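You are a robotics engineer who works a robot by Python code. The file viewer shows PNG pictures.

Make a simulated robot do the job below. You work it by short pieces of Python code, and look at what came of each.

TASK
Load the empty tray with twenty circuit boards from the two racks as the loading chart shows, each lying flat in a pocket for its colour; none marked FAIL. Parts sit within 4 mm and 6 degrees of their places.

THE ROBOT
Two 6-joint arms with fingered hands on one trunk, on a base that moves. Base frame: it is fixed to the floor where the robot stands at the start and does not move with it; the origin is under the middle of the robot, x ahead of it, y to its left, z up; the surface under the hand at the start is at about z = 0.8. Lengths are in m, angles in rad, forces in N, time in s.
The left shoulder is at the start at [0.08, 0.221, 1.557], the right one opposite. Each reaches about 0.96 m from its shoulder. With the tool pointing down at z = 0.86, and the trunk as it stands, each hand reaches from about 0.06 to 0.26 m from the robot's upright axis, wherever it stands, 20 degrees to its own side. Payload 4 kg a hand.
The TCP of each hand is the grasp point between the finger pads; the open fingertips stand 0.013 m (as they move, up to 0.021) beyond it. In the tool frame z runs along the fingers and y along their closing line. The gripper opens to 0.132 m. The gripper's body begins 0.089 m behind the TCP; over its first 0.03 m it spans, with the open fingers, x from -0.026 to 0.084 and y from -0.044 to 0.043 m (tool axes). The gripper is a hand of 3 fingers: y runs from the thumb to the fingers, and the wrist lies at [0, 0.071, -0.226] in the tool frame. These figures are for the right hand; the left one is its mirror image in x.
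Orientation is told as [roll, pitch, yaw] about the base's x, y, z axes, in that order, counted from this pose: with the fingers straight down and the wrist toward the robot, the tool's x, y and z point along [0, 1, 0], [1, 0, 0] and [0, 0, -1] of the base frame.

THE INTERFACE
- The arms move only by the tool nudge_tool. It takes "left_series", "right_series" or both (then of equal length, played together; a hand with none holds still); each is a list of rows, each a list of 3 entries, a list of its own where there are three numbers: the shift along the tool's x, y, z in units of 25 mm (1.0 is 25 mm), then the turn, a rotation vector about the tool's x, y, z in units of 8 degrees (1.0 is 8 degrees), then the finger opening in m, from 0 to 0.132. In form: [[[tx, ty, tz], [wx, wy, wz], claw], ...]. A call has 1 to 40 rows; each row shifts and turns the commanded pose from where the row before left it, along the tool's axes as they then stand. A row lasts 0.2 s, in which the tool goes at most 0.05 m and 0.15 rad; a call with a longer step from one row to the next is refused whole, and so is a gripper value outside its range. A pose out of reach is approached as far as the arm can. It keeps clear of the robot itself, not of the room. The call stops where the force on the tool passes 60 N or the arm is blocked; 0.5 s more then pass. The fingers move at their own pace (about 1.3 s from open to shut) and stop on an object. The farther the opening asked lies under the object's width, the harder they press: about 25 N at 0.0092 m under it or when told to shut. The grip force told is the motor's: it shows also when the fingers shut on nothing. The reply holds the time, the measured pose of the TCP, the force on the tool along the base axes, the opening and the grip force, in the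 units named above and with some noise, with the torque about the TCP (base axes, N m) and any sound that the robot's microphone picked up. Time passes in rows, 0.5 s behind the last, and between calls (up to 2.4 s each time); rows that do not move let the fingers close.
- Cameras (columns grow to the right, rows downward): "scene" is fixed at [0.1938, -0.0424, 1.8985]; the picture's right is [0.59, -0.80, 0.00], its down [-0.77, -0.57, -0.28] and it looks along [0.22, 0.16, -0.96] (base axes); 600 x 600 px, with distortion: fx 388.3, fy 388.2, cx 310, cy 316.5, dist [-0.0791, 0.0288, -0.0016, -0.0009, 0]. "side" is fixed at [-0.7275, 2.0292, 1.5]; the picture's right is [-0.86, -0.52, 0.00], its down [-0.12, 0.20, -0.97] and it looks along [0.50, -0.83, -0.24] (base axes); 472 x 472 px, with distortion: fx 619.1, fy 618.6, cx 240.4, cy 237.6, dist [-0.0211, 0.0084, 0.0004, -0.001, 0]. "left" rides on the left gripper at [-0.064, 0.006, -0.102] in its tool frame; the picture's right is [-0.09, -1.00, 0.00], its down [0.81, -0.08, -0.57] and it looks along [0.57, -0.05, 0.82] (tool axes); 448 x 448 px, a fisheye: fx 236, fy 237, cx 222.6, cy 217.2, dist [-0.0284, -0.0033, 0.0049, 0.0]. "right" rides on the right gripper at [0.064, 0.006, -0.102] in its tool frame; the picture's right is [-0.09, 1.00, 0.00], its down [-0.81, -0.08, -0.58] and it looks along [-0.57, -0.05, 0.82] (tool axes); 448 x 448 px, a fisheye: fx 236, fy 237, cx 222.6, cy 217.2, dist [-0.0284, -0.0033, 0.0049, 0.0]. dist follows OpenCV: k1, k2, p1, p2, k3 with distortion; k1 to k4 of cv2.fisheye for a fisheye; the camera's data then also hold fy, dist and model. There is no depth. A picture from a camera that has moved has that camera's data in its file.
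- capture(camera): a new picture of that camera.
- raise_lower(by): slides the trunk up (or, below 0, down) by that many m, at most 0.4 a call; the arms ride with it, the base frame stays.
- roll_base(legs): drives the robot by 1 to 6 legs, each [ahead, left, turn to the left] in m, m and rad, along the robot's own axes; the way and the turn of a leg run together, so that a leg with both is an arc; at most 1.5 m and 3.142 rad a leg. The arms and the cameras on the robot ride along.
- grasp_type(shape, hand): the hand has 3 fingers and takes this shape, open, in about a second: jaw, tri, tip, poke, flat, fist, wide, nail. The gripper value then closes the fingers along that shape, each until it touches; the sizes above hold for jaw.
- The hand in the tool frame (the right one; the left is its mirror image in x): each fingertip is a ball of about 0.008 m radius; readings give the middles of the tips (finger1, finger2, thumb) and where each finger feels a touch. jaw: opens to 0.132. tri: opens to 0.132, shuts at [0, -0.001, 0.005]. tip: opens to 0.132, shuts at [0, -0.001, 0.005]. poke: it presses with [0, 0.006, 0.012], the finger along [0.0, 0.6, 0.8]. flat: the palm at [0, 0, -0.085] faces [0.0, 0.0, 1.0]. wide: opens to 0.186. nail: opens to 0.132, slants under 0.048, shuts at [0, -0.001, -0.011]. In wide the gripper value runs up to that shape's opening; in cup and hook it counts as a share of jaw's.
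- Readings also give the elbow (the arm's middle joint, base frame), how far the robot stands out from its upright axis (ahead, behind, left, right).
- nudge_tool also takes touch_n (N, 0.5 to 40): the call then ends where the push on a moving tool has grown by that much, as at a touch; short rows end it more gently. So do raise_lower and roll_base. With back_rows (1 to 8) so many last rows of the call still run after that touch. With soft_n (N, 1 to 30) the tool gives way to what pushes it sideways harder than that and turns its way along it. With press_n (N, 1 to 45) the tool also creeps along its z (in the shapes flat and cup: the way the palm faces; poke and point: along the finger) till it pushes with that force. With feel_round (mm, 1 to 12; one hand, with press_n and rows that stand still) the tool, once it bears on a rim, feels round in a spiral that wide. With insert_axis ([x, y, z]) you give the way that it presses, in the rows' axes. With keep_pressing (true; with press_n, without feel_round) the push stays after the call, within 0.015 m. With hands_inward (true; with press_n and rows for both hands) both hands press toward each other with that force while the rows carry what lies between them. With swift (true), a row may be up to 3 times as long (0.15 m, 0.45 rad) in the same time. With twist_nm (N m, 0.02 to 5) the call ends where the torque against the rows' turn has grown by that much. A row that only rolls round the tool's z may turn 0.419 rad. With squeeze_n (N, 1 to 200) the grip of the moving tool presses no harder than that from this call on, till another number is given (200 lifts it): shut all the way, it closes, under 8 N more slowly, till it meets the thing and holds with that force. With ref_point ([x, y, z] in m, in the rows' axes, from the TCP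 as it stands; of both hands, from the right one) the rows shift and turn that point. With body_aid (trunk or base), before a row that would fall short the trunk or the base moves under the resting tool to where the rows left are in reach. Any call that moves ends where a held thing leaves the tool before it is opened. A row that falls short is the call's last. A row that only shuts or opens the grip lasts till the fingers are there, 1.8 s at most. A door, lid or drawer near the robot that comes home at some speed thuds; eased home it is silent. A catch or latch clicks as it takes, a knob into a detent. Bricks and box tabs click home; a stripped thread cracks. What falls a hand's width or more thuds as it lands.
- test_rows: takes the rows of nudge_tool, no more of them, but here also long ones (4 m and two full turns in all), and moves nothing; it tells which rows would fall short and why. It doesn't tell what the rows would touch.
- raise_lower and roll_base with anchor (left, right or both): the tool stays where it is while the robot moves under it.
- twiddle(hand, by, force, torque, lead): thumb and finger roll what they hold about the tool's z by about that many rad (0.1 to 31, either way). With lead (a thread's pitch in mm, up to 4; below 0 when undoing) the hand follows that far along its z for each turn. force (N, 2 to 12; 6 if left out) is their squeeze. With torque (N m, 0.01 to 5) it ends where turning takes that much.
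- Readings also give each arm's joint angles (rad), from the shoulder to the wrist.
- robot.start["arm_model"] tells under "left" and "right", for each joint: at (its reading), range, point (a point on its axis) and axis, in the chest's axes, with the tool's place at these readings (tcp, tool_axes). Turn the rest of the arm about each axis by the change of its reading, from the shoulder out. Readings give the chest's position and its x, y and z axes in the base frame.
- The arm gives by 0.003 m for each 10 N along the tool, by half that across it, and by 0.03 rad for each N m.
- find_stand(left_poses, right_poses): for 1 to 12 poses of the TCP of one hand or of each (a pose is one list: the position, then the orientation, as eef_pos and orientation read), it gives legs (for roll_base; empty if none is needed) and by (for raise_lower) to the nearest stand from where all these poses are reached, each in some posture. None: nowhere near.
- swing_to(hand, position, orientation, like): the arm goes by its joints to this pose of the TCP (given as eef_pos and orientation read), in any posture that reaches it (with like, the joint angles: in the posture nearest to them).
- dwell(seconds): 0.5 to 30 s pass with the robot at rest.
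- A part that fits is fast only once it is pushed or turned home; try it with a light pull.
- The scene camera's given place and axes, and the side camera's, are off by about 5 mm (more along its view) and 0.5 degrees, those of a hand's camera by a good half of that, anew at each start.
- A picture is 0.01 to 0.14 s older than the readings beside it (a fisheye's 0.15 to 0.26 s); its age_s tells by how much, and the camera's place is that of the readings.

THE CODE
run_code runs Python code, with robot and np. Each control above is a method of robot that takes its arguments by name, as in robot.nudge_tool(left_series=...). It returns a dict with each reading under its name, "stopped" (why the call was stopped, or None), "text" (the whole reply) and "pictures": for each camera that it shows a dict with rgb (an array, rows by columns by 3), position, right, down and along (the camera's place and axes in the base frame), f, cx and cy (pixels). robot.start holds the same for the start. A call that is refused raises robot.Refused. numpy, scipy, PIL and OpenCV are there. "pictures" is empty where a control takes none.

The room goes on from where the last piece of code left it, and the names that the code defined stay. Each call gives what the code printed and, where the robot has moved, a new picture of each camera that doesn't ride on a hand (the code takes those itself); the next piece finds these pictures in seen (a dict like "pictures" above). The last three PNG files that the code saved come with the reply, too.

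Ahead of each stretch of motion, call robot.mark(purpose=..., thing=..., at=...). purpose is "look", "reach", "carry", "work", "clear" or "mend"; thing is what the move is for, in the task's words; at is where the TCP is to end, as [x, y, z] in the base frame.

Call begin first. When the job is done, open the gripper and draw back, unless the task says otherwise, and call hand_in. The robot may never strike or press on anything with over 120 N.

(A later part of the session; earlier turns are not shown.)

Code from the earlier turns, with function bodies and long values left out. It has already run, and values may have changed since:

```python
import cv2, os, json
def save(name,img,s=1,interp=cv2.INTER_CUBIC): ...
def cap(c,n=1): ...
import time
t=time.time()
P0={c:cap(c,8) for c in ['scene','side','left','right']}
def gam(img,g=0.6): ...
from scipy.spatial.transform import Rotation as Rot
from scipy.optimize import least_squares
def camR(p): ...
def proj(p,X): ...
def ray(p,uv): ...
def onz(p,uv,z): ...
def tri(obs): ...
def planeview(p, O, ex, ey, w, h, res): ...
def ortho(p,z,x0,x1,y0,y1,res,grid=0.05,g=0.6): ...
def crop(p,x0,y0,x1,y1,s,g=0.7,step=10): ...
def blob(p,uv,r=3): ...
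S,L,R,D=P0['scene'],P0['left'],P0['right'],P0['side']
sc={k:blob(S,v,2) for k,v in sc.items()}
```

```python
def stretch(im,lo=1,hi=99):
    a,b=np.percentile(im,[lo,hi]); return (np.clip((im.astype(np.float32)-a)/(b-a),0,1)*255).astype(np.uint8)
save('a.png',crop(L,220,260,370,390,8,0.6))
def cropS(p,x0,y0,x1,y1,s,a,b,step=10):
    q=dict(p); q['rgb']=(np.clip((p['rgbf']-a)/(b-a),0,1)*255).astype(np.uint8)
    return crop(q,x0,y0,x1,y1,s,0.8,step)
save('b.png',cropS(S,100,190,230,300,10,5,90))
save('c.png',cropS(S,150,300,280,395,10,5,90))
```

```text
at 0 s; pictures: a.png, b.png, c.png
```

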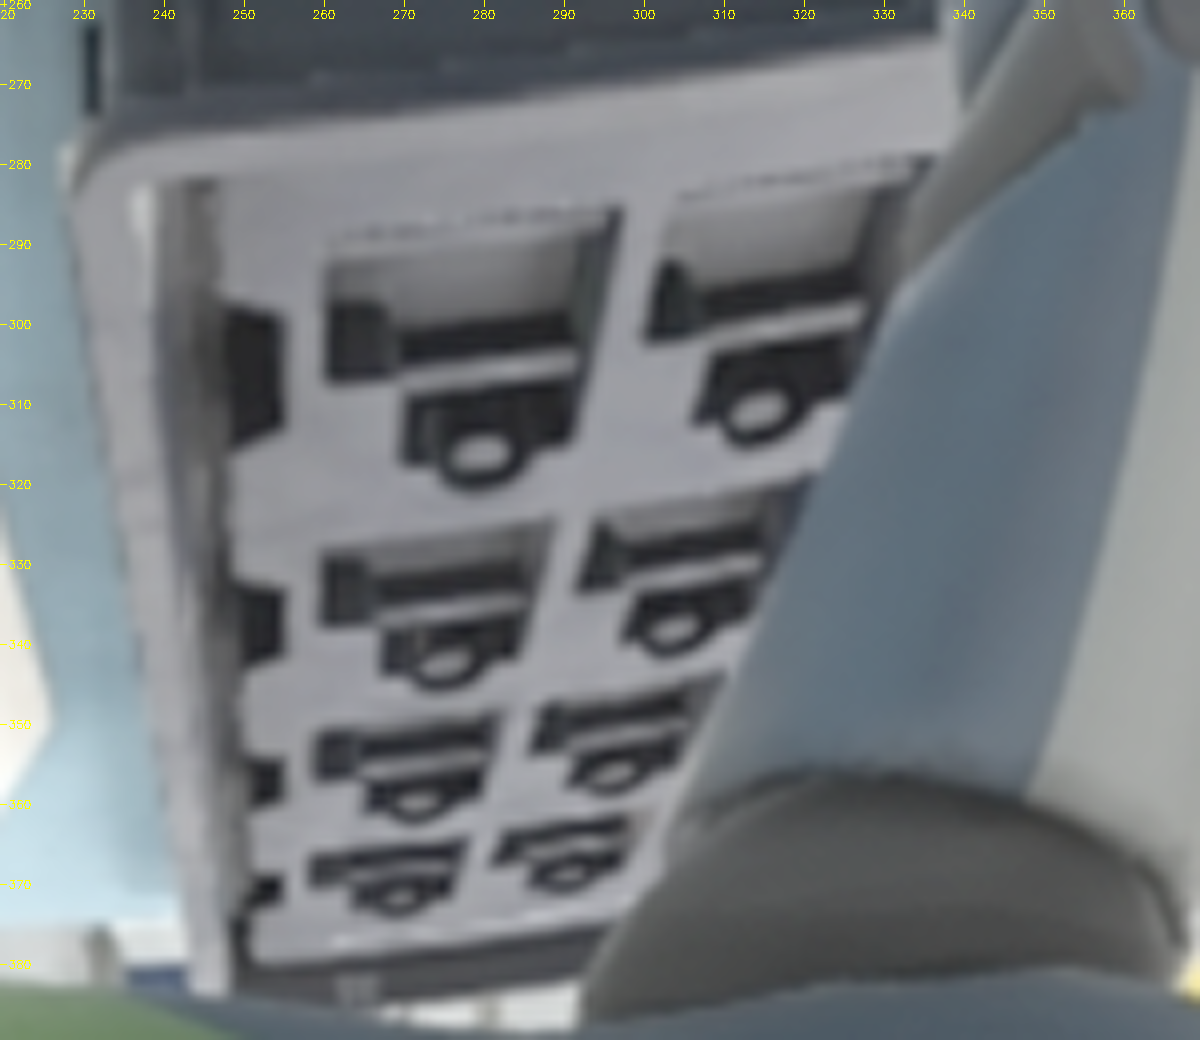

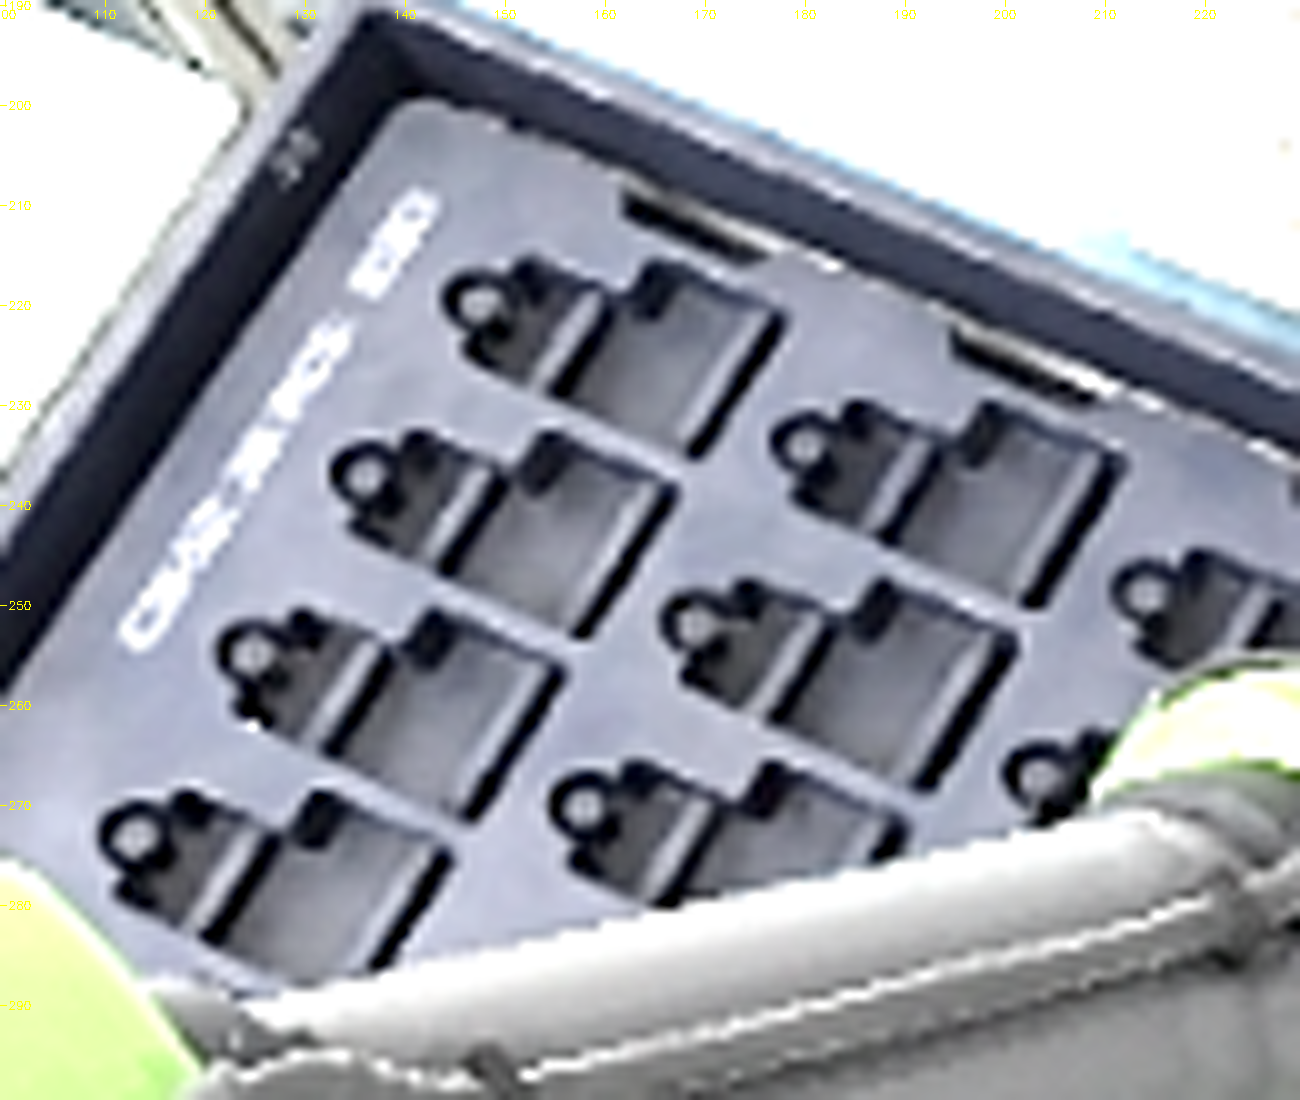

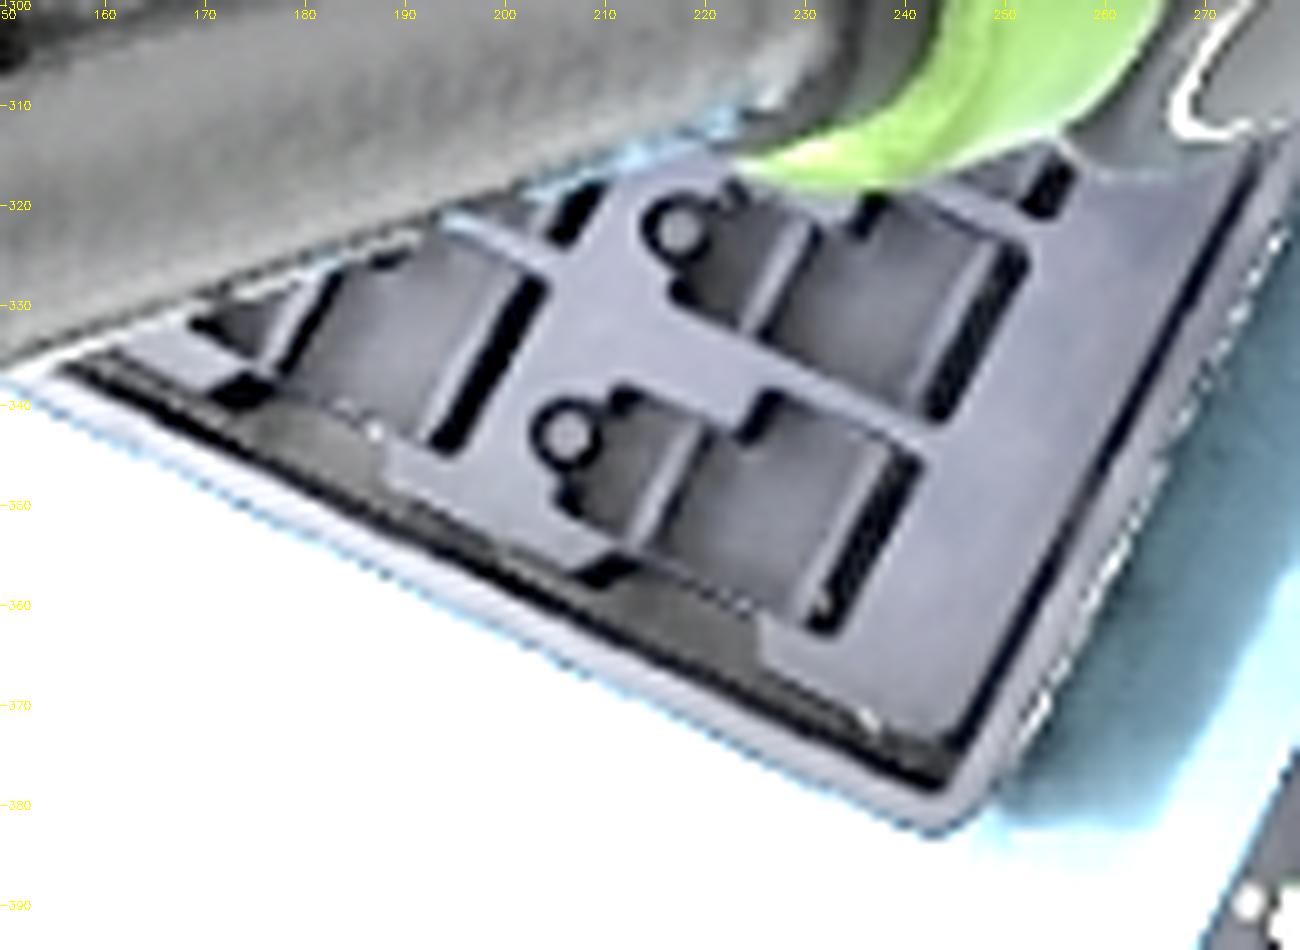

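```python
save('a.png',cropS(D,100,260,300,365,7,20,110))
save('b.png',cropS(S,0,155,90,265,10,5,110))
save('c.png',cropS(L,340,200,448,340,8,5,200))
```

```text
at 0 s; pictures: a.png, b.png, c.png
```

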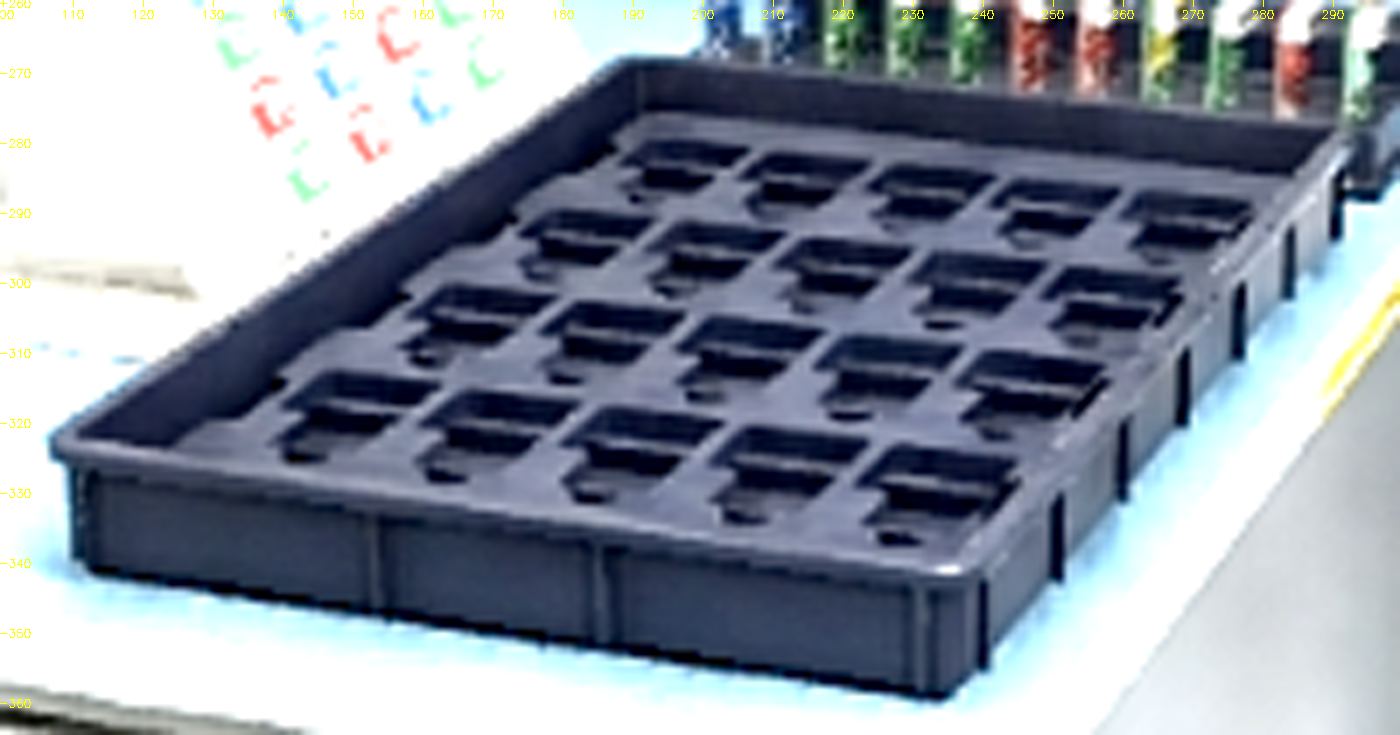

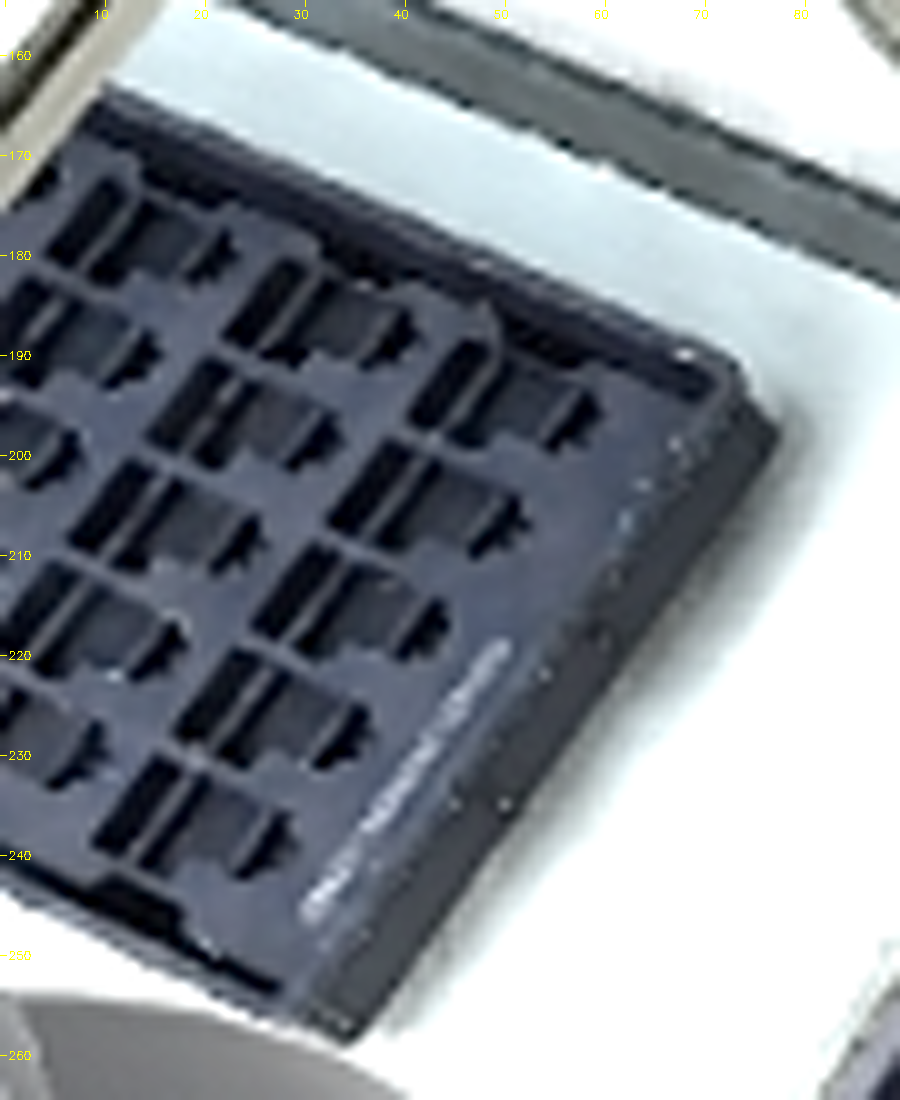

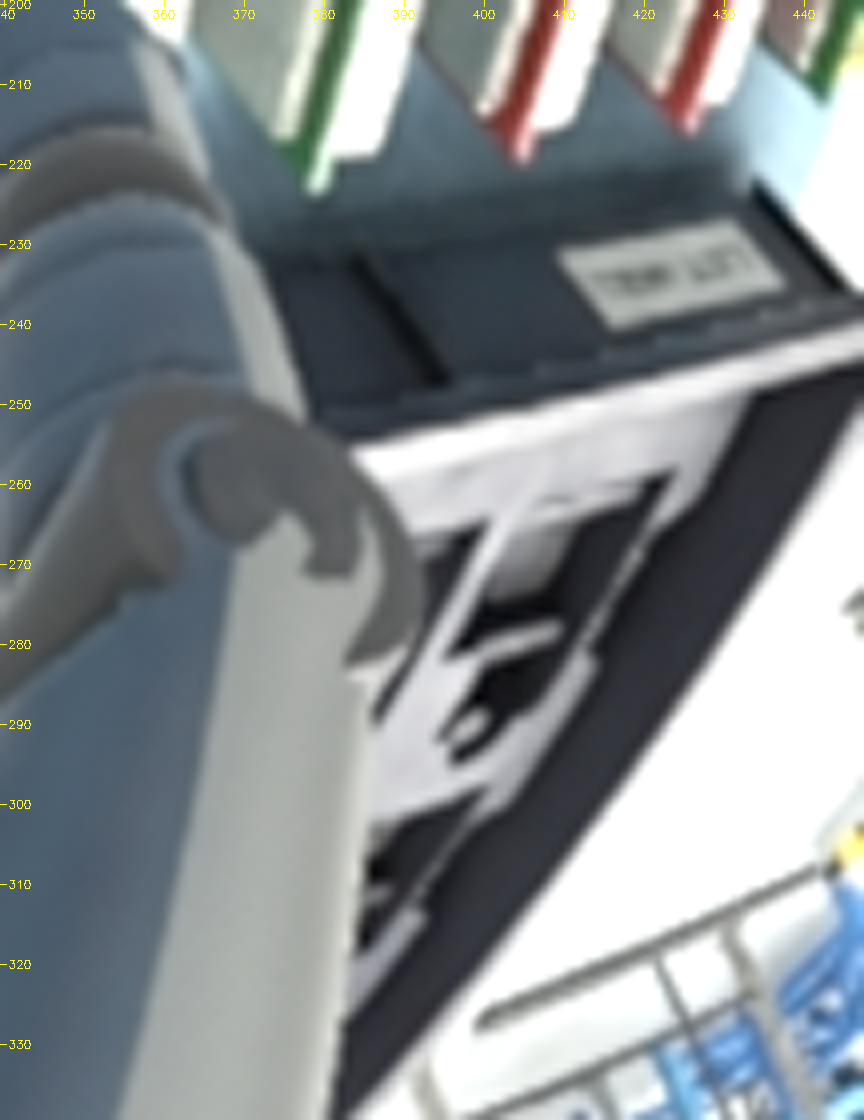

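```python
def cp(pt,s,ox,oy): return np.array([pt[0]/s+ox-0.5,pt[1]/s+oy-0.5])
def corr(p,d):
    q=dict(p); Rm=camR(p); Rn=Rot.from_rotvec(d[3:]).as_matrix()@Rm
    q['position']=p['position']+Rm.T@d[:3]; q['right'],q['down'],q['along']=Rn
    return q
obs=[] # cam, kind, key, uv, sigma
Rr={0:[(1247,163),(1324,417),(1157,201),(1226,421),(1317,494)],1:[(963,240),(1049,493),(882,287),(961,504),(1102,555)],
2:[(700,346),(790,588),(635,397),(718,596),(893,619)],3:[(482,465),(572,682),(436,510),(516,688),(706,694)],
4:[(312,573),(400,768),(278,610),(358,774),(547,762)],5:[(187,673),(268,845),(162,700),(240,848),(414,826)]}
for k,v in Rr.items():
    for n,pt in zip(['tl','tr','cl','cr','sh'],v): obs.append(('right','b',(1,k,n),cp(pt,5,0,10),0.7))
Lr={0:[(251,702),(228,484),(319,672),(306,510),(212,320)],1:[(465,685),(461,488),(531,654),(538,494),None],2:[(665,662),(676,476),(724,634),(744,478),(616,288)],
4:[(997,618),(1027,452),None,(1074,455),(944,281)],5:[(1125,600),(1160,445),None,(1195,448),(1076,281)],6:[(1227,582),(1268,437),None,(1295,440),(1183,285)]}
for k,v in Lr.items():
    for n,pt in zip(['tl','tr','cl','cr','sh'],v):
        if pt: obs.append(('left','b',(0,k,n),cp(pt,5,180,100),0.7))
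for k,pt in {0:(303,62),1:(596,48),2:(853,63),3:(1072,105)}.items(): obs.append(('left','b',(1,k,'cl'),cp(pt,5,160,0),1.2))
for k,pt in {2:(778,68),3:(1012,108)}.items(): obs.append(('left','b',(1,k,'tl'),cp(pt,5,160,0),1.2))
for k,v in sc.items(): obs.append(('scene','s',(int(k[0])-1,k[1:]),v,0.4))
obs+= [('right','s',(1,'fl'),blob(R,(242,36),7),0.4),('right','s',(1,'fr'),blob(R,(265.5,115),7),0.4),('right','s',(1,'nl'),blob(R,(3,167),3),0.6),('right','s',(1,'nr'),blob(R,(28,210.5),3),0.5),
 ('left','s',(1,'fl'),blob(L,(203,51.5),7),0.4),('left','s',(0,'fr'),blob(L,(214,134),7),0.4),('side','s',(1,'nl'),cp((1134,431),10,190,230),0.5),('side','s',(0,'nl'),cp((1025,563),10,190,230),0.5)]
# connector centres in the scene picture
s1=[(563,105),(530,180),(489,258),(452,338),(414,419),(376,501),(335,586),None,(250,760),(209,846),(166,936)]
s2=[(959,279),(923,356),(890,437),(857,520),(821,603),(785,688),(746,775),(709,862),None,(631,1043),(590,1135)]
for r_,ss in enumerate([s1,s2]):
    for k,pt in enumerate(ss):
        if pt: obs.append(('scene','b',(r_,k,'cc'),cp(pt,7,260,260),0.6))
# tray: dimple centres and corners
sd={(0,0):(480,302),(1,0):(367,477),(2,0):(254,656),(3,0):(137,837),(0,1):(806,443),(1,1):(697,624),(2,1):(586,806),(0,2):(1148,593),(1,2):(1040,776)}
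for k,pt in sd.items(): obs.append(('scene','t',k+('dim',),blob(S,cp(pt,10,100,190),2),0.4))
for k,pt in {(3,3):(678,232),(4,3):(566,435)}.items(): obs.append(('scene','t',k+('dim',),blob(S,cp(pt,10,150,300),2),0.4))
ld={(0,3):(475,452),(0,2):(443,662),(0,1):(420,803),(0,0):(400,897),(1,3):(757,412),(1,2):(674,627),(1,1):(615,773),(1,0):(568,874)}
for k,pt in ld.items(): obs.append(('left','t',k+('dim',),cp(pt,8,220,260),0.6))
obs.append(('left','t',(4,3,'dim'),cp((467,722),8,340,200),1.0))
# wide end corners: wf (far), wn (near); sf shoulder far; tf tab far; tn tab near
for k,pt in {(0,0,'wf'):(788,316),(0,0,'wn'):(700,463),(1,0,'wf'):(680,487),(1,0,'wn'):(588,643),(2,0,'wf'):(568,668),(2,0,'wn'):(472,828),(3,0,'wf'):(455,852),(0,1,'wf'):(1128,462),(0,1,'wn'):(1040,612),(1,1,'wf'):(1020,640),(1,1,'wn'):(930,795),
 (0,0,'sf'):(652,257),(1,0,'sf'):(545,428),(2,0,'sf'):(430,606),(3,0,'sf'):(315,788),(0,1,'sf'):(988,398),(1,1,'sf'):(878,577),(2,1,'sf'):(767,759),
 (0,0,'tf'):(525,254),(1,0,'tf'):(412,428),(2,0,'tf'):(298,607),(3,0,'tf'):(182,788),(0,1,'tf'):(852,398),(1,1,'tf'):(742,577),(2,1,'tf'):(632,759),
 (0,0,'tn'):(460,350),(1,0,'tn'):(346,527),(2,0,'tn'):(230,710),(3,0,'tn'):(113,893),(0,1,'tn'):(790,497),(1,1,'tn'):(678,678),(2,1,'tn'):(565,863)}.items():
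    obs.append(('scene','t',k,cp(pt,10,100,190),0.6))
for k,pt in {(3,3,'wf'):(1032,252),(3,3,'wn'):(945,425),(4,3,'wf'):(926,458),(4,3,'wn'):(833,638),(4,2,'wf'):(550,282),(4,2,'wn'):(455,458),(4,3,'sf'):(765,386),(4,3,'tf'):(618,383),(4,3,'tn'):(553,502),(3,3,'tn'):(666,296)}.items():
    obs.append(('scene','t',k,cp(pt,10,150,300),0.6))
for k,pt in {(0,3,'wf'):(327,238),(0,3,'wn'):(624,205),(0,3,'sf'):(326,385),(0,3,'tf'):(404,467),(0,3,'tn'):(575,445),(0,2,'wf'):(319,548),(0,2,'wn'):(556,518),(0,2,'sf'):(318,629),(0,2,'tf'):(383,676),(0,2,'tn'):(520,660),
 (1,3,'wf'):(673,198),(1,3,'sf'):(644,345),(1,3,'tf'):(694,426),(1,2,'sf'):(578,594),(1,2,'tf'):(620,642),(0,1,'sf'):(313,782),(0,1,'wn'):(503,711),(0,0,'sf'):(308,889),(0,0,'wn'):(469,838)}.items():
    obs.append(('left','t',k,cp(pt,8,220,260),0.7))
obs.append(('left','t',(4,3,'wn'),cp((678,466),8,340,200),1.0))
for k,pt in {(0,0,'wf'):(318,369),(0,0,'wn'):(442,379),(1,0,'wf'):(458,389),(1,0,'wn'):(582,398),(2,0,'wf'):(600,405),(2,0,'wn'):(724,415),(3,0,'wf'):(745,423),(3,0,'wn'):(872,434),(4,0,'wf'):(893,444),(4,0,'wn'):(1022,455),
 (0,3,'wf'):(648,140),(0,3,'wn'):(750,148),(1,3,'wn'):(872,158),(2,3,'wn'):(997,171),(3,3,'wn'):(1122,184),(4,3,'wn'):(1254,196)}.items():
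    obs.append(('side','t',k,cp(pt,7,100,260),0.7))
G0=dict(r0x=0.41,r0y=0.095,r0p=0.2,r1x=0.44,r1y=-0.075,r1p=0.2,zs=0.81,La=0.372,Lb=0.088,pitch=0.036,a0=0.18,bl=0.026,tabw=0.036,W=0.052,zt=0.89,zsh=0.85,cd=0.011,cw=0.032,cz=0.0,
 tx=0.2,ty=0.25,tp=0.2,tz=0.825,pa=0.064,pb=0.105,pw=0.056,pl=0.08,pls=0.045,ptw=0.04,da=0.02,db=0.08,dz=-0.004)
keys=list(G0)
def axes(psi): return np.array([np.cos(psi),np.sin(psi),0]),np.array([-np.sin(psi),np.cos(psi),0])
EZ=np.array([0,0,1.0])
def mpt(G,kind,key,lean):
    if kind=='t':
        i,j,n=key; a,b=axes(G['tp']); O=np.array([G['tx'],G['ty'],G['tz']])+a*G['pa']*(4-i)+b*G['pb']*(3-j)
        l={'wn':(0,0,0),'wf':(G['pw'],0,0),'sf':(G['pw'],G['pls'],0),'tf':(G['ptw'],G['pl'],0),'tn':(0,G['pl'],0),'dim':(G['da'],G['db'],G['dz'])}[n]
        return O+a*l[0]+b*l[1]+EZ*l[2]
    r=key[0]; a,b=axes(G['r%dp'%r]); O=np.array([G['r%dx'%r],G['r%dy'%r],0])
    if kind=='s':
        n=key[1]; return O+a*G['La']/2*(1 if n[0]=='f' else -1)+b*G['Lb']/2*(1 if n[1]=='l' else -1)+EZ*G['zs']
    _,k,n=key; m=G['bl']-G['tabw']/2; le=lean[r,k]
    l={'tl':(0,G['bl'],G['zt']),'tr':(0,G['bl']-G['tabw'],G['zt']),'sh':(0,G['bl']-G['W'],G['zsh']),'cl':(-G['cd'],m+G['cw']/2,G['zt']+G['cz']),'cr':(-G['cd'],m-G['cw']/2,G['zt']+G['cz']),'cc':(-G['cd']/2-0.0005,m,G['zt']+G['cz']-0.001)}[n]
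    return O+a*(G['a0']-k*G['pitch']+l[0]+le[0]*(0.5 if n=='sh' else 1))+b*(l[1]+le[1])+EZ*l[2]
cams=['scene','side','left','right']
def unpack(x):
    G=dict(zip(keys,x[:len(keys)])); n=len(keys)
    C={c:x[n+6*i:n+6*i+6] for i,c in enumerate(cams)}; lean=x[n+24:].reshape(2,11,2)
    return G,C,lean
def resid(x):
    G,C,lean=unpack(x); Q={c:corr(P0[c],C[c]) for c in cams}; out=[]
    for c in cams:
        oo=[o for o in obs if o[0]==c]
        X=np.array([mpt(G,o[1],o[2],lean) for o in oo]); uv=np.array([o[3] for o in oo]); sg=np.array([o[4] for o in oo])
        out.append(((proj(Q[c],X)-uv)/sg[:,None]).ravel())
    for c in cams:
        f=1 if c in('scene','side') else 0.6
        out.append(C[c]/(f*np.array([0.004,0.004,0.008,0.007,0.007,0.007])))
    out.append(lean.ravel()/0.0006)
    return np.concatenate(out)
x0=np.concatenate([[G0[k] for k in keys],np.zeros(24+44)])
sol=least_squares(resid,x0,loss='soft_l1',f_scale=2,x_scale=0.01)
G,C,lean=unpack(sol.x)
cov=np.linalg.inv(sol.jac.T@sol.jac); sd_=np.sqrt(np.diag(cov))
for i,k in enumerate(keys): print(k,round(G[k],4),'+-',round(sd_[i],4),end='; ')
print(); print({c:np.round(C[c],4) for c in cams}); print((lean*1000).round(1).transpose(0,2,1)); print(np.sqrt(np.mean(resid(sol.x)**2)))
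```

```text
r0x 0.402 +- 0.0019; r0y 0.0975 +- 0.0021; r0p 0.2104 +- 0.0033; r1x 0.4368 +- 0.0018; r1y -0.0686 +- 0.0022; r1p 0.2128 +- 0.0033; zs 0.8122 +- 0.003; La 0.3712 +- 0.0017; Lb 0.0916 +- 0.001; pitch 0.0358 +- 0.0002; a0 0.1791 +- 0.0009; bl 0.0236 +- 0.0006; tabw 0.0354 +- 0.0003; W 0.0521 +- 0.0004; zt 0.8945 +- 0.0026; zsh 0.8556 +- 0.0027; cd 0.0118 +- 0.0002; cw 0.0309 +- 0.0003; cz -0.0026 +- 0.0004; tx 0.199 +- 0.0024; ty 0.2311 +- 0.0021; tp 0.21 +- 0.0025; tz 0.8381 +- 0.0028; pa 0.0658 +- 0.0003; pb 0.1206 +- 0.0006; pw 0.0552 +- 0.0005; pl 0.0881 +- 0.0007; pls 0.0499 +- 0.0008; ptw 0.0377 +- 0.0006; da 0.0196 +- 0.0005; db 0.0965 +- 0.0009; dz -0.0068 +- 0.0009; 
{'scene': array([0.0004, 0.0004, 0.0027, 0.0015, 0.0053, 0.0084]), 'side': array([-0.002 ,  0.0031, -0.0002, -0.0047, -0.0041,  0.0023]), 'left': array([0.0009, 0.0014, 0.0007, 0.0023, 0.0002, 0.0005]), 'right': array([ 0.0007,  0.0017,  0.0012, -0.0015,  0.0025,  0.0063])}
[[[-0.2 -0.4 -0.   0.   0.2  0.2  0.2 -0.  -0.2 -0.1 -0.2]
  [-0.6 -0.2  0.1  0.   0.2  0.3  0.1 -0.   0.1  0.1  0.1]]

 [[-0.5 -0.1  0.   0.1  0.   0.1 -0.   0.1 -0.   0.  -0. ]
  [ 0.  -0.1 -0.2 -0.4  0.  -0.2  0.1  0.1 -0.   0.1  0.2]]]
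0.9255528028669214
at 0 s; pictures: none, as the robot has not moved
```

```python
Q={c:corr(P0[c],C[c]) for c in cams}
def drawlines(im,p,lines,x0,y0,s,col=(255,0,255)):
    for ln in lines:
        ln=np.asarray(ln,float); pts=[]
        for i in range(len(ln)-1):
            pts+=list(np.linspace(ln[i],ln[i+1],8))
        uv=proj(p,np.array(pts)); q=((uv-[x0,y0]+0.5)*s*16).astype(np.int32)
        cv2.polylines(im,[q],False,col,1,cv2.LINE_AA,4)
    return im
ta,tb=axes(G['tp'])
def tpt(i,j,l): return np.array([G['tx'],G['ty'],G['tz']])+ta*(G['pa']*(4-i)+l[0])+tb*(G['pb']*(3-j)+l[1])+EZ*l[2]
def toT(X,i=4,j=3):
    d=X-tpt(i,j,(0,0,0)); return np.array([d@ta,d@tb,d[2]]).round(4)
def pocket(i,j,z=0):
    return [tpt(i,j,(u,v,z)) for u,v in [(0,0),(G['pw'],0),(G['pw'],G['pls']),(G['ptw'],G['pls']),(G['ptw'],G['pl']),(0,G['pl']),(0,0)]]
# rib centre line: for each camera, v as a function of the assumed height
for z in [0,-0.002,-0.004,-0.006,-0.008]:
    o=[]
    o.append(toT(onz(Q['left'],cp((490,368),8,220,260),G['tz']+z),0,3)[1])
    o.append(toT(onz(Q['left'],cp((452,610),8,220,260),G['tz']+z),0,2)[1])
    o.append(toT(onz(Q['scene'],cp((567,342),10,100,190),G['tz']+z),0,0)[1])
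    o.append(toT(onz(Q['scene'],cp((343,700),10,100,190),G['tz']+z),2,0)[1])
    o.append(toT(onz(Q['scene'],cp((670,485),10,150,300),G['tz']+z),4,3)[1])
    o.append(toT(onz(Q['side'],cp((795,465),7,100,260),G['tz']+z),3,0)[1])
    o.append(toT(onz(Q['side'],cp((645,447),7,100,260),G['tz']+z),2,0)[1])
    print(z,o)
# tray rim corners
print('far-left',toT(tri([(Q['scene'],(136.5,187.5)),(Q['side'],cp((50,440),7,100,260))])[0]))
print('near-right',toT(tri([(Q['scene'],cp((935,838),10,150,300)),(Q['side'],cp((1352,130),7,100,260))])[0]))
print('far-right',toT(tri([(Q['left'],cp((75,160),8,220,260)),(Q['side'],cp((622,57),7,100,260))])[0]))
im=crop(Q['left'],220,260,370,390,8,0.6); drawlines(im,Q['left'],[pocket(i,j) for i in range(2) for j in range(4)],220,260,8); save('a.png',im)
def bpt(r,k,l):
    a,b=axes(G['r%dp'%r]); return np.array([G['r%dx'%r],G['r%dy'%r],0])+a*(G['a0']-k*G['pitch']+l[0])+b*(G['bl']+l[1])+EZ*(G['zt']+l[2])
def boardlines(r,k,cl=0.012):
    t=G['tabw'];W=G['W'];h=G['zsh']-G['zt'];m=-t/2;c=G['cw']/2;d=-G['cd'];z=G['cz']
    return [[bpt(r,k,(0,)+q) for q in [(0,-0.07),(0,0),(-t,0),(-t,h),(-W,h),(-W,-0.06)]],[bpt(r,k,q) for q in [(0,m+c,z),(d,m+c,z),(d,m-c,z),(0,m-c,z)]],[bpt(r,k,q) for q in [(d,m-c,z),(d,m-c,z-cl),(0,m-c,z-cl)]],[bpt(r,k,q) for q in [(d,m+c,z),(d,m+c,z-cl),(0,m+c,z-cl)]]]
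im=crop(Q['left'],200,135,350,250,8); drawlines(im,Q['left'],sum([boardlines(0,k) for k in range(3)],[]),200,135,8); save('b.png',im)
im=crop(Q['left'],180,0,400,60,6); drawlines(im,Q['left'],sum([boardlines(1,k) for k in range(4)],[]),180,0,6); save('c.png',im)
```

```text
0 [np.float64(0.0504), np.float64(0.0462), np.float64(0.0593), np.float64(0.0581), np.float64(0.0613), np.float64(0.0379), np.float64(0.0398)]
-0.002 [np.float64(0.0536), np.float64(0.0505), np.float64(0.0606), np.float64(0.0594), np.float64(0.0619), np.float64(0.0332), np.float64(0.0351)]
-0.004 [np.float64(0.0567), np.float64(0.0548), np.float64(0.0619), np.float64(0.0607), np.float64(0.0626), np.float64(0.0285), np.float64(0.0304)]
-0.006 [np.float64(0.0599), np.float64(0.0591), np.float64(0.0632), np.float64(0.062), np.float64(0.0632), np.float64(0.0238), np.float64(0.0257)]
-0.008 [np.float64(0.0631), np.float64(0.0634), np.float64(0.0645), np.float64(0.0633), np.float64(0.0638), np.float64(0.0191), np.float64(0.021)]
far-left [0.3545 0.53   0.0245]
near-right [-0.036  -0.0555  0.0232]
far-right [ 0.3593 -0.0563  0.0223]
at 0 s; pictures: a.png, b.png, c.png
```

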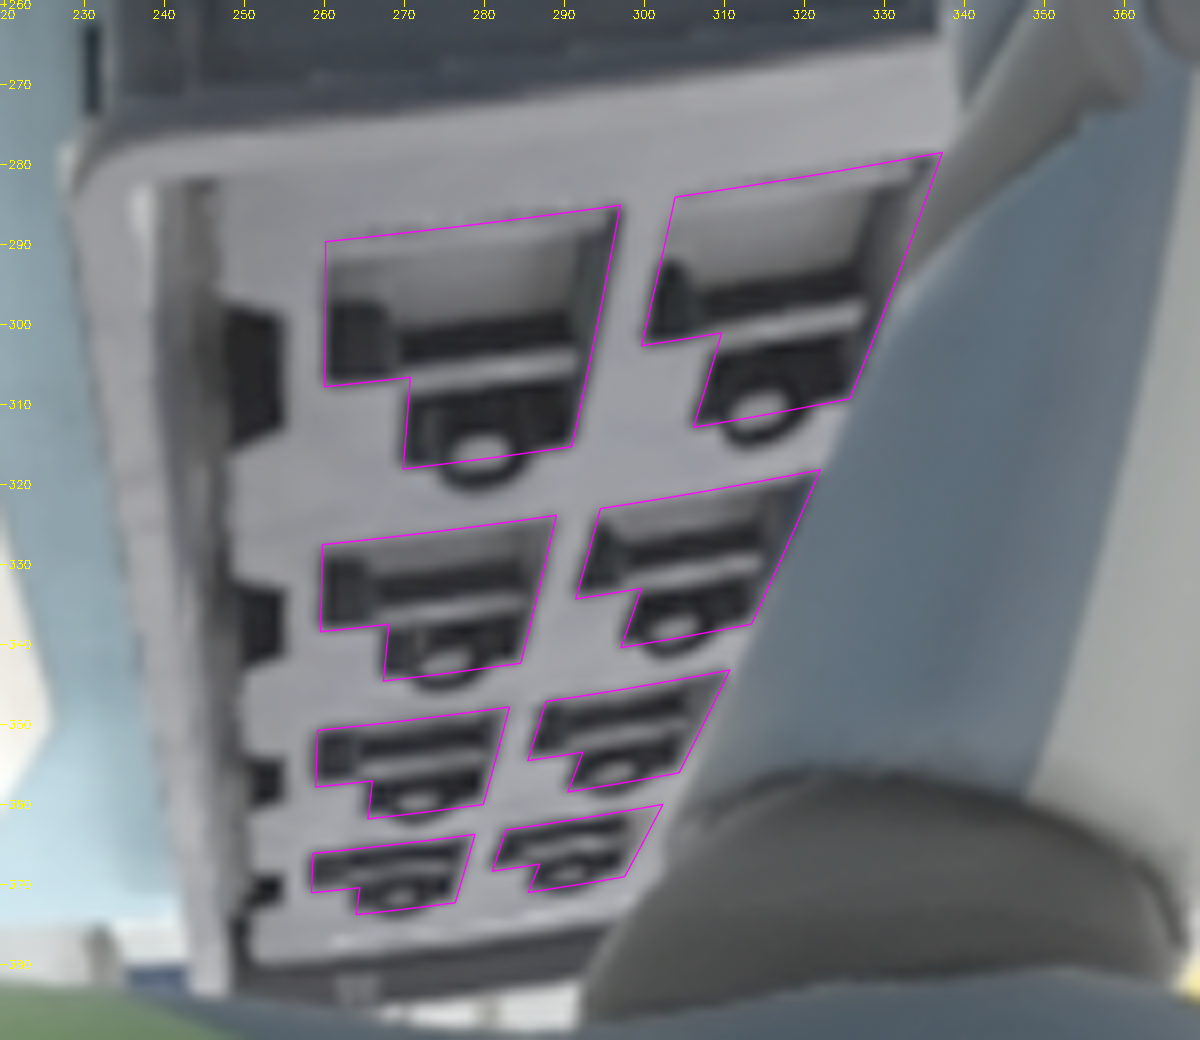

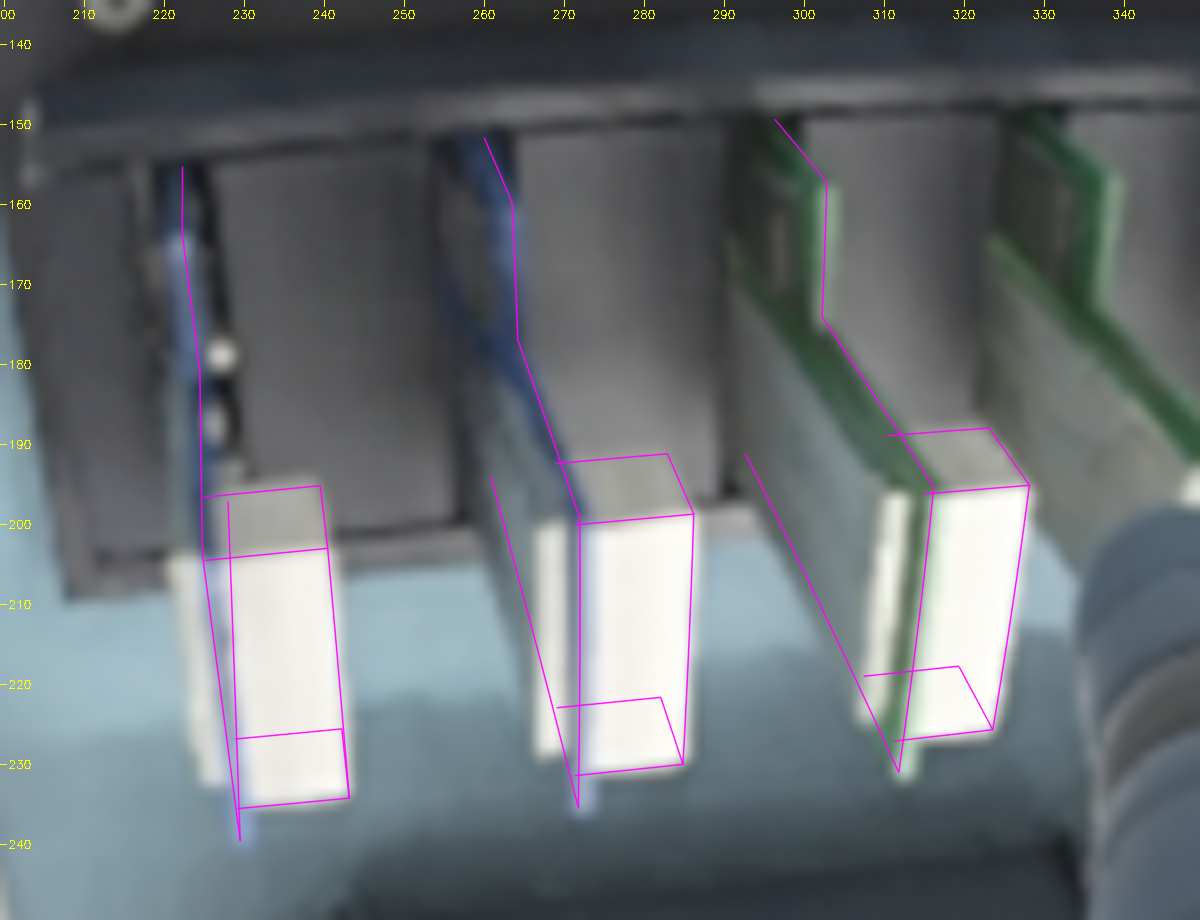

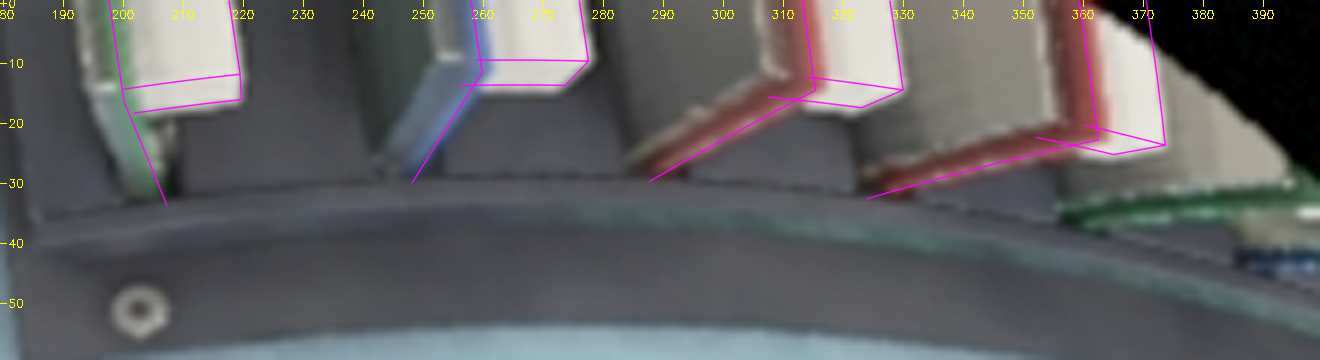

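```python
AM=robot.start['arm_model']
R0=np.array([[0,1,0],[1,0,0],[0,0,-1.0]]).T
def rpy2R(o): return Rot.from_euler('xyz',o).as_matrix()@R0
def R2rpy(Rm): return Rot.from_matrix(Rm@R0.T).as_euler('xyz')
def fk(side,q,chestp,chestR=np.eye(3),pts=False):
    m=AM[side]; Rm=np.eye(3); t=np.zeros(3); P=[];A=[]
    for i in range(7):
        ax=np.array(m['axis'][i]); pt=np.array(m['point'][i])
        P.append(chestp+chestR@(Rm@pt+t)); A.append(chestR@Rm@ax)
        if i==2: continue
        Ri=Rot.from_rotvec(ax/np.linalg.norm(ax)*(q[i]-m['at'][i])).as_matrix()
        t=t+Rm@(pt-Ri@pt); Rm=Rm@Ri
    Ta=np.array(m['tool_axes']).T; u,s,vt=np.linalg.svd(Ta); Ta=u@vt
    p=chestp+chestR@(Rm@np.array(m['tcp'])+t); Rt=chestR@Rm@Ta
    return (p,Rt,np.array(P),np.array(A)) if pts else (p,Rt)
IDX=[0,1,3,4,5,6]
def ik(side,p,Rt,q0,chestp,chestR=np.eye(3),it=60):
    q=np.array(q0,float); rg=np.array(AM[side]['range'])
    for i in range(it):
        pp,RR,P,A=fk(side,q,chestp,chestR,True)
        e=np.concatenate([p-pp,0.3*Rot.from_matrix(Rt@RR.T).as_rotvec()])
        if np.linalg.norm(e)<1e-5: break
        J=np.array([np.concatenate([np.cross(A[j],pp-P[j]),0.3*A[j]]) for j in IDX]).T
        dq=J.T@np.linalg.solve(J@J.T+1e-4*np.eye(6),e); n=np.abs(dq).max()
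        if n>0.4: dq*=0.4/n
        q[IDX]+=dq; q=np.clip(q,rg[:,0]-0.02,rg[:,1]+0.02); q[2]=0
    return q,np.linalg.norm(e)
CH=np.array(robot.start['chest position']); CR=np.array(robot.start['chest axes']).T
qL=robot.start['left_joint angles']; qR=robot.start['right_joint angles']
print(fk('left',qL,CH,CR))
def Rrack(al,sg=1,psi=0.211):
    a,b=axes(psi); z=np.sin(al)*a-np.cos(al)*EZ; y=sg*b; return np.array([np.cross(y,z),y,z]).T
def Rtray(be,sg=1,psi=0.21):
    a,b=axes(psi); z=-np.sin(be)*b-np.cos(be)*EZ; y=-sg*a; return np.array([np.cross(y,z),y,z]).T
np.set_printoptions(precision=4,suppress=True,linewidth=160)
def survey(side,sg,al,be,ch):
    rg=np.array(AM[side]['range']); rng=np.random.default_rng(0)
    poses=[('r%d_%d'%(r,k),bpt(r,k,(-0.007,-0.0177,-0.008)),Rrack(al,sg)) for r in (0,1) for k in (0,10)]+[('t%d%d'%(i,j),tpt(i,j,(0.019,0.078,0.01)),Rtray(be,sg)) for i in (0,4) for j in (0,3)]
    for n,p,Rt in poses:
        sols=[]
        for tr in range(12):
            q0=rng.uniform(rg[:,0],rg[:,1]); q0[:4]=[0,0.7,0,1.0]
            q,e=ik(side,p,Rt,q0,ch,CR)
            if e<1e-3 and not any(np.abs(q-s).max()<0.05 for s in sols): sols.append(q)
        print(n,p.round(3),[s[IDX].round(2).tolist() for s in sols])
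for dz in (0,-0.15):
    print('dz',dz); survey('left',1,np.radians(55),np.radians(30),CH+[0,0,dz])
```

```text
(array([0.5802056 , 0.09210242, 0.94404011]), array([[-1.16569115e-05,  1.00000554e+00,  1.08199708e-03],
       [ 9.99999598e-01,  1.06871393e-05,  8.96220853e-04],
       [ 8.96214254e-04,  1.08200710e-03, -1.00000514e+00]]))
dz 0
r0_0 [0.569 0.139 0.886] [[-0.17, -0.11, 1.3, 1.31, -0.38, 0.52], [-0.17, -0.11, 1.3, -1.83, 0.38, -2.63]]
r0_10 [0.219 0.064 0.886] [[1.14, -1.0, 1.58, 1.18, -1.28, -0.54]]
r1_0 [ 0.604 -0.026  0.886] [[-0.58, 0.16, 0.98, 0.09, -0.03, 1.9]]
r1_10 [ 0.254 -0.102  0.886] [[-1.65, -0.13, 1.31, 1.87, 0.96, 0.59], [-1.65, -0.13, 1.31, -1.27, -0.96, -2.55]]
t00 [0.383 0.72  0.848] []
t03 [0.459 0.366 0.848] [[0.7, 0.06, 1.2, -2.25, 0.96, -0.72], [0.7, 0.06, 1.2, 0.9, -0.96, 2.42]]
t40 [0.126 0.665 0.848] []
t43 [0.201 0.311 0.848] [[1.42, -0.42, 1.63, 0.83, -1.46, 1.92], [1.42, -0.42, 1.63, -2.31, 1.46, -1.22]]
dz -0.15
r0_0 [0.569 0.139 0.886] [[-0.17, -0.22, 1.86, -2.5, 0.65, -1.87], [-0.17, -0.22, 1.86, 0.64, -0.65, 1.27]]
r0_10 [0.219 0.064 0.886] []
r1_0 [ 0.604 -0.026  0.886] [[-0.58, 0.03, 1.6, 0.01, -0.52, 1.99]]
r1_10 [ 0.254 -0.102  0.886] [[-1.65, -0.24, 1.87, -1.04, -1.15, -3.02], [-1.65, -0.24, 1.87, 2.11, 1.15, 0.12]]
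t00 [0.383 0.72  0.848] []
t03 [0.459 0.366 0.848] [[0.7, -0.02, 1.74, -2.41, 1.28, -0.35], [0.7, -0.02, 1.74, 0.73, -1.28, 2.79]]
t40 [0.126 0.665 0.848] [[1.66, 0.46, 1.09, 0.8, -1.86, 2.0], [1.66, 0.46, 1.09, -2.34, 1.86, -1.14]]
t43 [0.201 0.311 0.848] [[1.42, -0.52, 2.15, 0.84, -1.74, 2.23], [1.42, -0.53, 2.15, -2.3, 1.74, -0.92]]
at 0 s; pictures: none, as the robot has not moved
```

```python
def rotm(ax,t):
    K=np.array([[0,-ax[2],ax[1]],[ax[2],0,-ax[0]],[-ax[1],ax[0],0]]); return np.eye(3)+np.sin(t)*K+(1-np.cos(t))*K@K
def sp1(w,u,v):
    u=u-w*(w@u); v=v-w*(w@v); return np.arctan2(w@np.cross(u,v),u@v)
def wrap(a): return (a+np.pi)%(2*np.pi)-np.pi
KM={}
for side in ('left','right'):
    m=AM[side]; ax=np.array(m['axis'],float); ax[IDX]/=np.linalg.norm(ax[IDX],axis=1,keepdims=True)
    Ta=np.array(m['tool_axes']).T; u,s,vt=np.linalg.svd(Ta); Ta=u@vt
    pt=np.array(m['point']); KM[side]=dict(ax=ax,pt=pt,Ta=Ta,wl=Ta.T@(pt[5]-np.array(m['tcp'])),at=np.array(m['at']),rg=np.array(m['range']))
print(KM['left']['wl'])
def aik(side,p,Rt,chp,chR,s5=-1):
    k=KM[side]; ax,pt=k['ax'],k['pt']
    Rc=chR.T@Rt; W=chR.T@(p-chp)+Rc@k['wl']
    d1=sp1(ax[0],pt[5]-pt[1],W-pt[1]); R1=rotm(ax[0],d1)
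    Wl=R1.T@(W-pt[1]); e=pt[3]-pt[1]; f=pt[5]-pt[3]
    l1,l2,dd=np.linalg.norm(e),np.linalg.norm(f),np.linalg.norm(Wl)
    c=(dd*dd-l1*l1-l2*l2)/(2*l1*l2)
    if abs(c)>1: return None
    d4=np.arccos(c)-sp1(ax[3],e,f); R4=rotm(ax[3],d4)
    d2=sp1(ax[1],e+R4@f,Wl); R2=rotm(ax[1],d2)
    M=(R1@R2@R4).T@Rc@k['Ta'].T
    w4,w5,w6=ax[4],ax[5],ax[6]; v=M@w6
    q5=s5*np.arccos(np.clip(np.sign(np.cos(k['at'][5]))*np.sign(w4@w6)*(w4@v),-1,1))
    d5=q5-k['at'][5]; R5=rotm(w5,d5); d4b=sp1(w4,R5@w6,v)
    N=(rotm(w4,d4b)@R5).T@M; d6=sp1(w6,w5,N@w5)
    q=k['at']+np.array([d1,d2,0,d4,d4b,d5,d6]); q[[4,6]]=wrap(q[[4,6]]); return q
q=aik('left',tpt(0,3,(0.019,0.078,0.01)),Rtray(np.radians(30)),CH,CR); print(q,fk('left',q,CH,CR)[0],tpt(0,3,(0.019,0.078,0.01)))
def margin(side,q):
    if q is None: return -1
    rg=KM[side]['rg']; m=np.minimum(q-rg[:,0],rg[:,1]-q)[IDX].min()
    return min(m,abs(q[5])-0.15,q[3]-0.3)
def chest(bx,by,h,dz):
    Rz=Rot.from_euler('z',h).as_matrix(); return np.array([bx,by,0])+Rz@(CH+[0,0,dz]),Rz@CR
def poseset(al,be,sg=1):
    ps=[(bpt(r,k,(-0.007,-0.0177,-0.008+h)),Rrack(al,sg)) for r in (0,1) for k in (0,5,10) for h in (0,0.08)]
    ps+=[(tpt(i,j,(0.019,0.078,0.01+h)),Rtray(be,sg)) for i in (0,4) for j in (0,1,3) for h in (0,0.05)]
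    return ps
import itertools
res=[]
ps=poseset(np.radians(55),np.radians(30))
t=time.time()
for side in ('left','right'):
  for s5 in (-1,1):
    rr=[]
    for bx,by,dz in itertools.product(np.arange(-0.3,0.06,0.05),np.arange(-0.05,0.75,0.08),np.arange(-0.4,0.01,0.08)):
        cp_,cR=chest(bx,by,0.0,dz); m=9
        for p,Rt in ps[::-1]:
            m=min(m,margin(side,aik(side,p,Rt,cp_,cR,s5)))
            if m<-0.1: break
        rr.append((round(m,2),round(bx,2),round(by,2),round(dz,2)))
    rr.sort(reverse=True); print(side,s5,[tuple(map(float,x)) for x in rr[:10]])
print(time.time()-t)
```

```text
[-0.      0.0708 -0.2256]
[ 0.701   0.0596  0.      1.1991  0.896  -0.9628  2.4201] [0.4587 0.3663 0.8481] [0.4588 0.3663 0.8481]
left -1 [(-0.04, -0.15, 0.19, -0.24), (-0.04, -0.2, 0.11, -0.24), (-0.05, -0.2, 0.11, -0.32), (-0.06, -0.0, 0.03, -0.16), (-0.06, -0.1, 0.19, -0.24), (-0.08, -0.05, 0.19, -0.16), (-0.08, -0.25, 0.11, -0.32), (-0.09, -0.25, 0.19, -0.4), (-0.1, -0.1, 0.35, -0.16), (-0.1, -0.1, 0.11, -0.08)]
left 1 [(-0.03, -0.05, 0.11, -0.08), (-0.1, -0.05, 0.43, 0.0), (-0.1, -0.05, 0.11, -0.16), (-0.1, -0.15, 0.19, -0.24), (-0.11, 0.05, 0.59, 0.0), (-0.11, 0.05, 0.59, -0.08), (-0.11, 0.05, 0.59, -0.16), (-0.11, 0.05, 0.59, -0.24), (-0.11, -0.0, 0.51, -0.24), (-0.11, -0.0, 0.27, -0.24)]
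right -1 [(0.03, -0.15, 0.59, -0.24), (0.02, -0.2, 0.59, -0.24), (-0.01, -0.2, 0.51, -0.32), (-0.08, -0.0, 0.51, -0.16), (-0.08, -0.05, 0.67, -0.16), (-0.08, -0.1, 0.67, -0.24), (-0.09, -0.0, 0.67, -0.08), (-0.09, -0.05, 0.43, -0.24), (-0.09, -0.1, 0.59, -0.24), (-0.09, -0.15, 0.59, -0.16)]
right 1 [(0.02, -0.0, 0.67, -0.08), (-0.05, -0.0, 0.51, -0.08), (-0.1, 0.05, 0.11, -0.24), (-0.1, -0.0, 0.59, -0.16), (-0.1, -0.05, 0.67, -0.16), (-0.1, -0.05, 0.51, -0.24), (-0.11, -0.0, 0.51, -0.16), (-0.11, -0.0, 0.35, -0.24), (-0.11, -0.05, 0.19, -0.32), (-0.11, -0.1, 0.43, -0.32)]
2.771157741546631
at 0 s; pictures: none, as the robot has not moved
```

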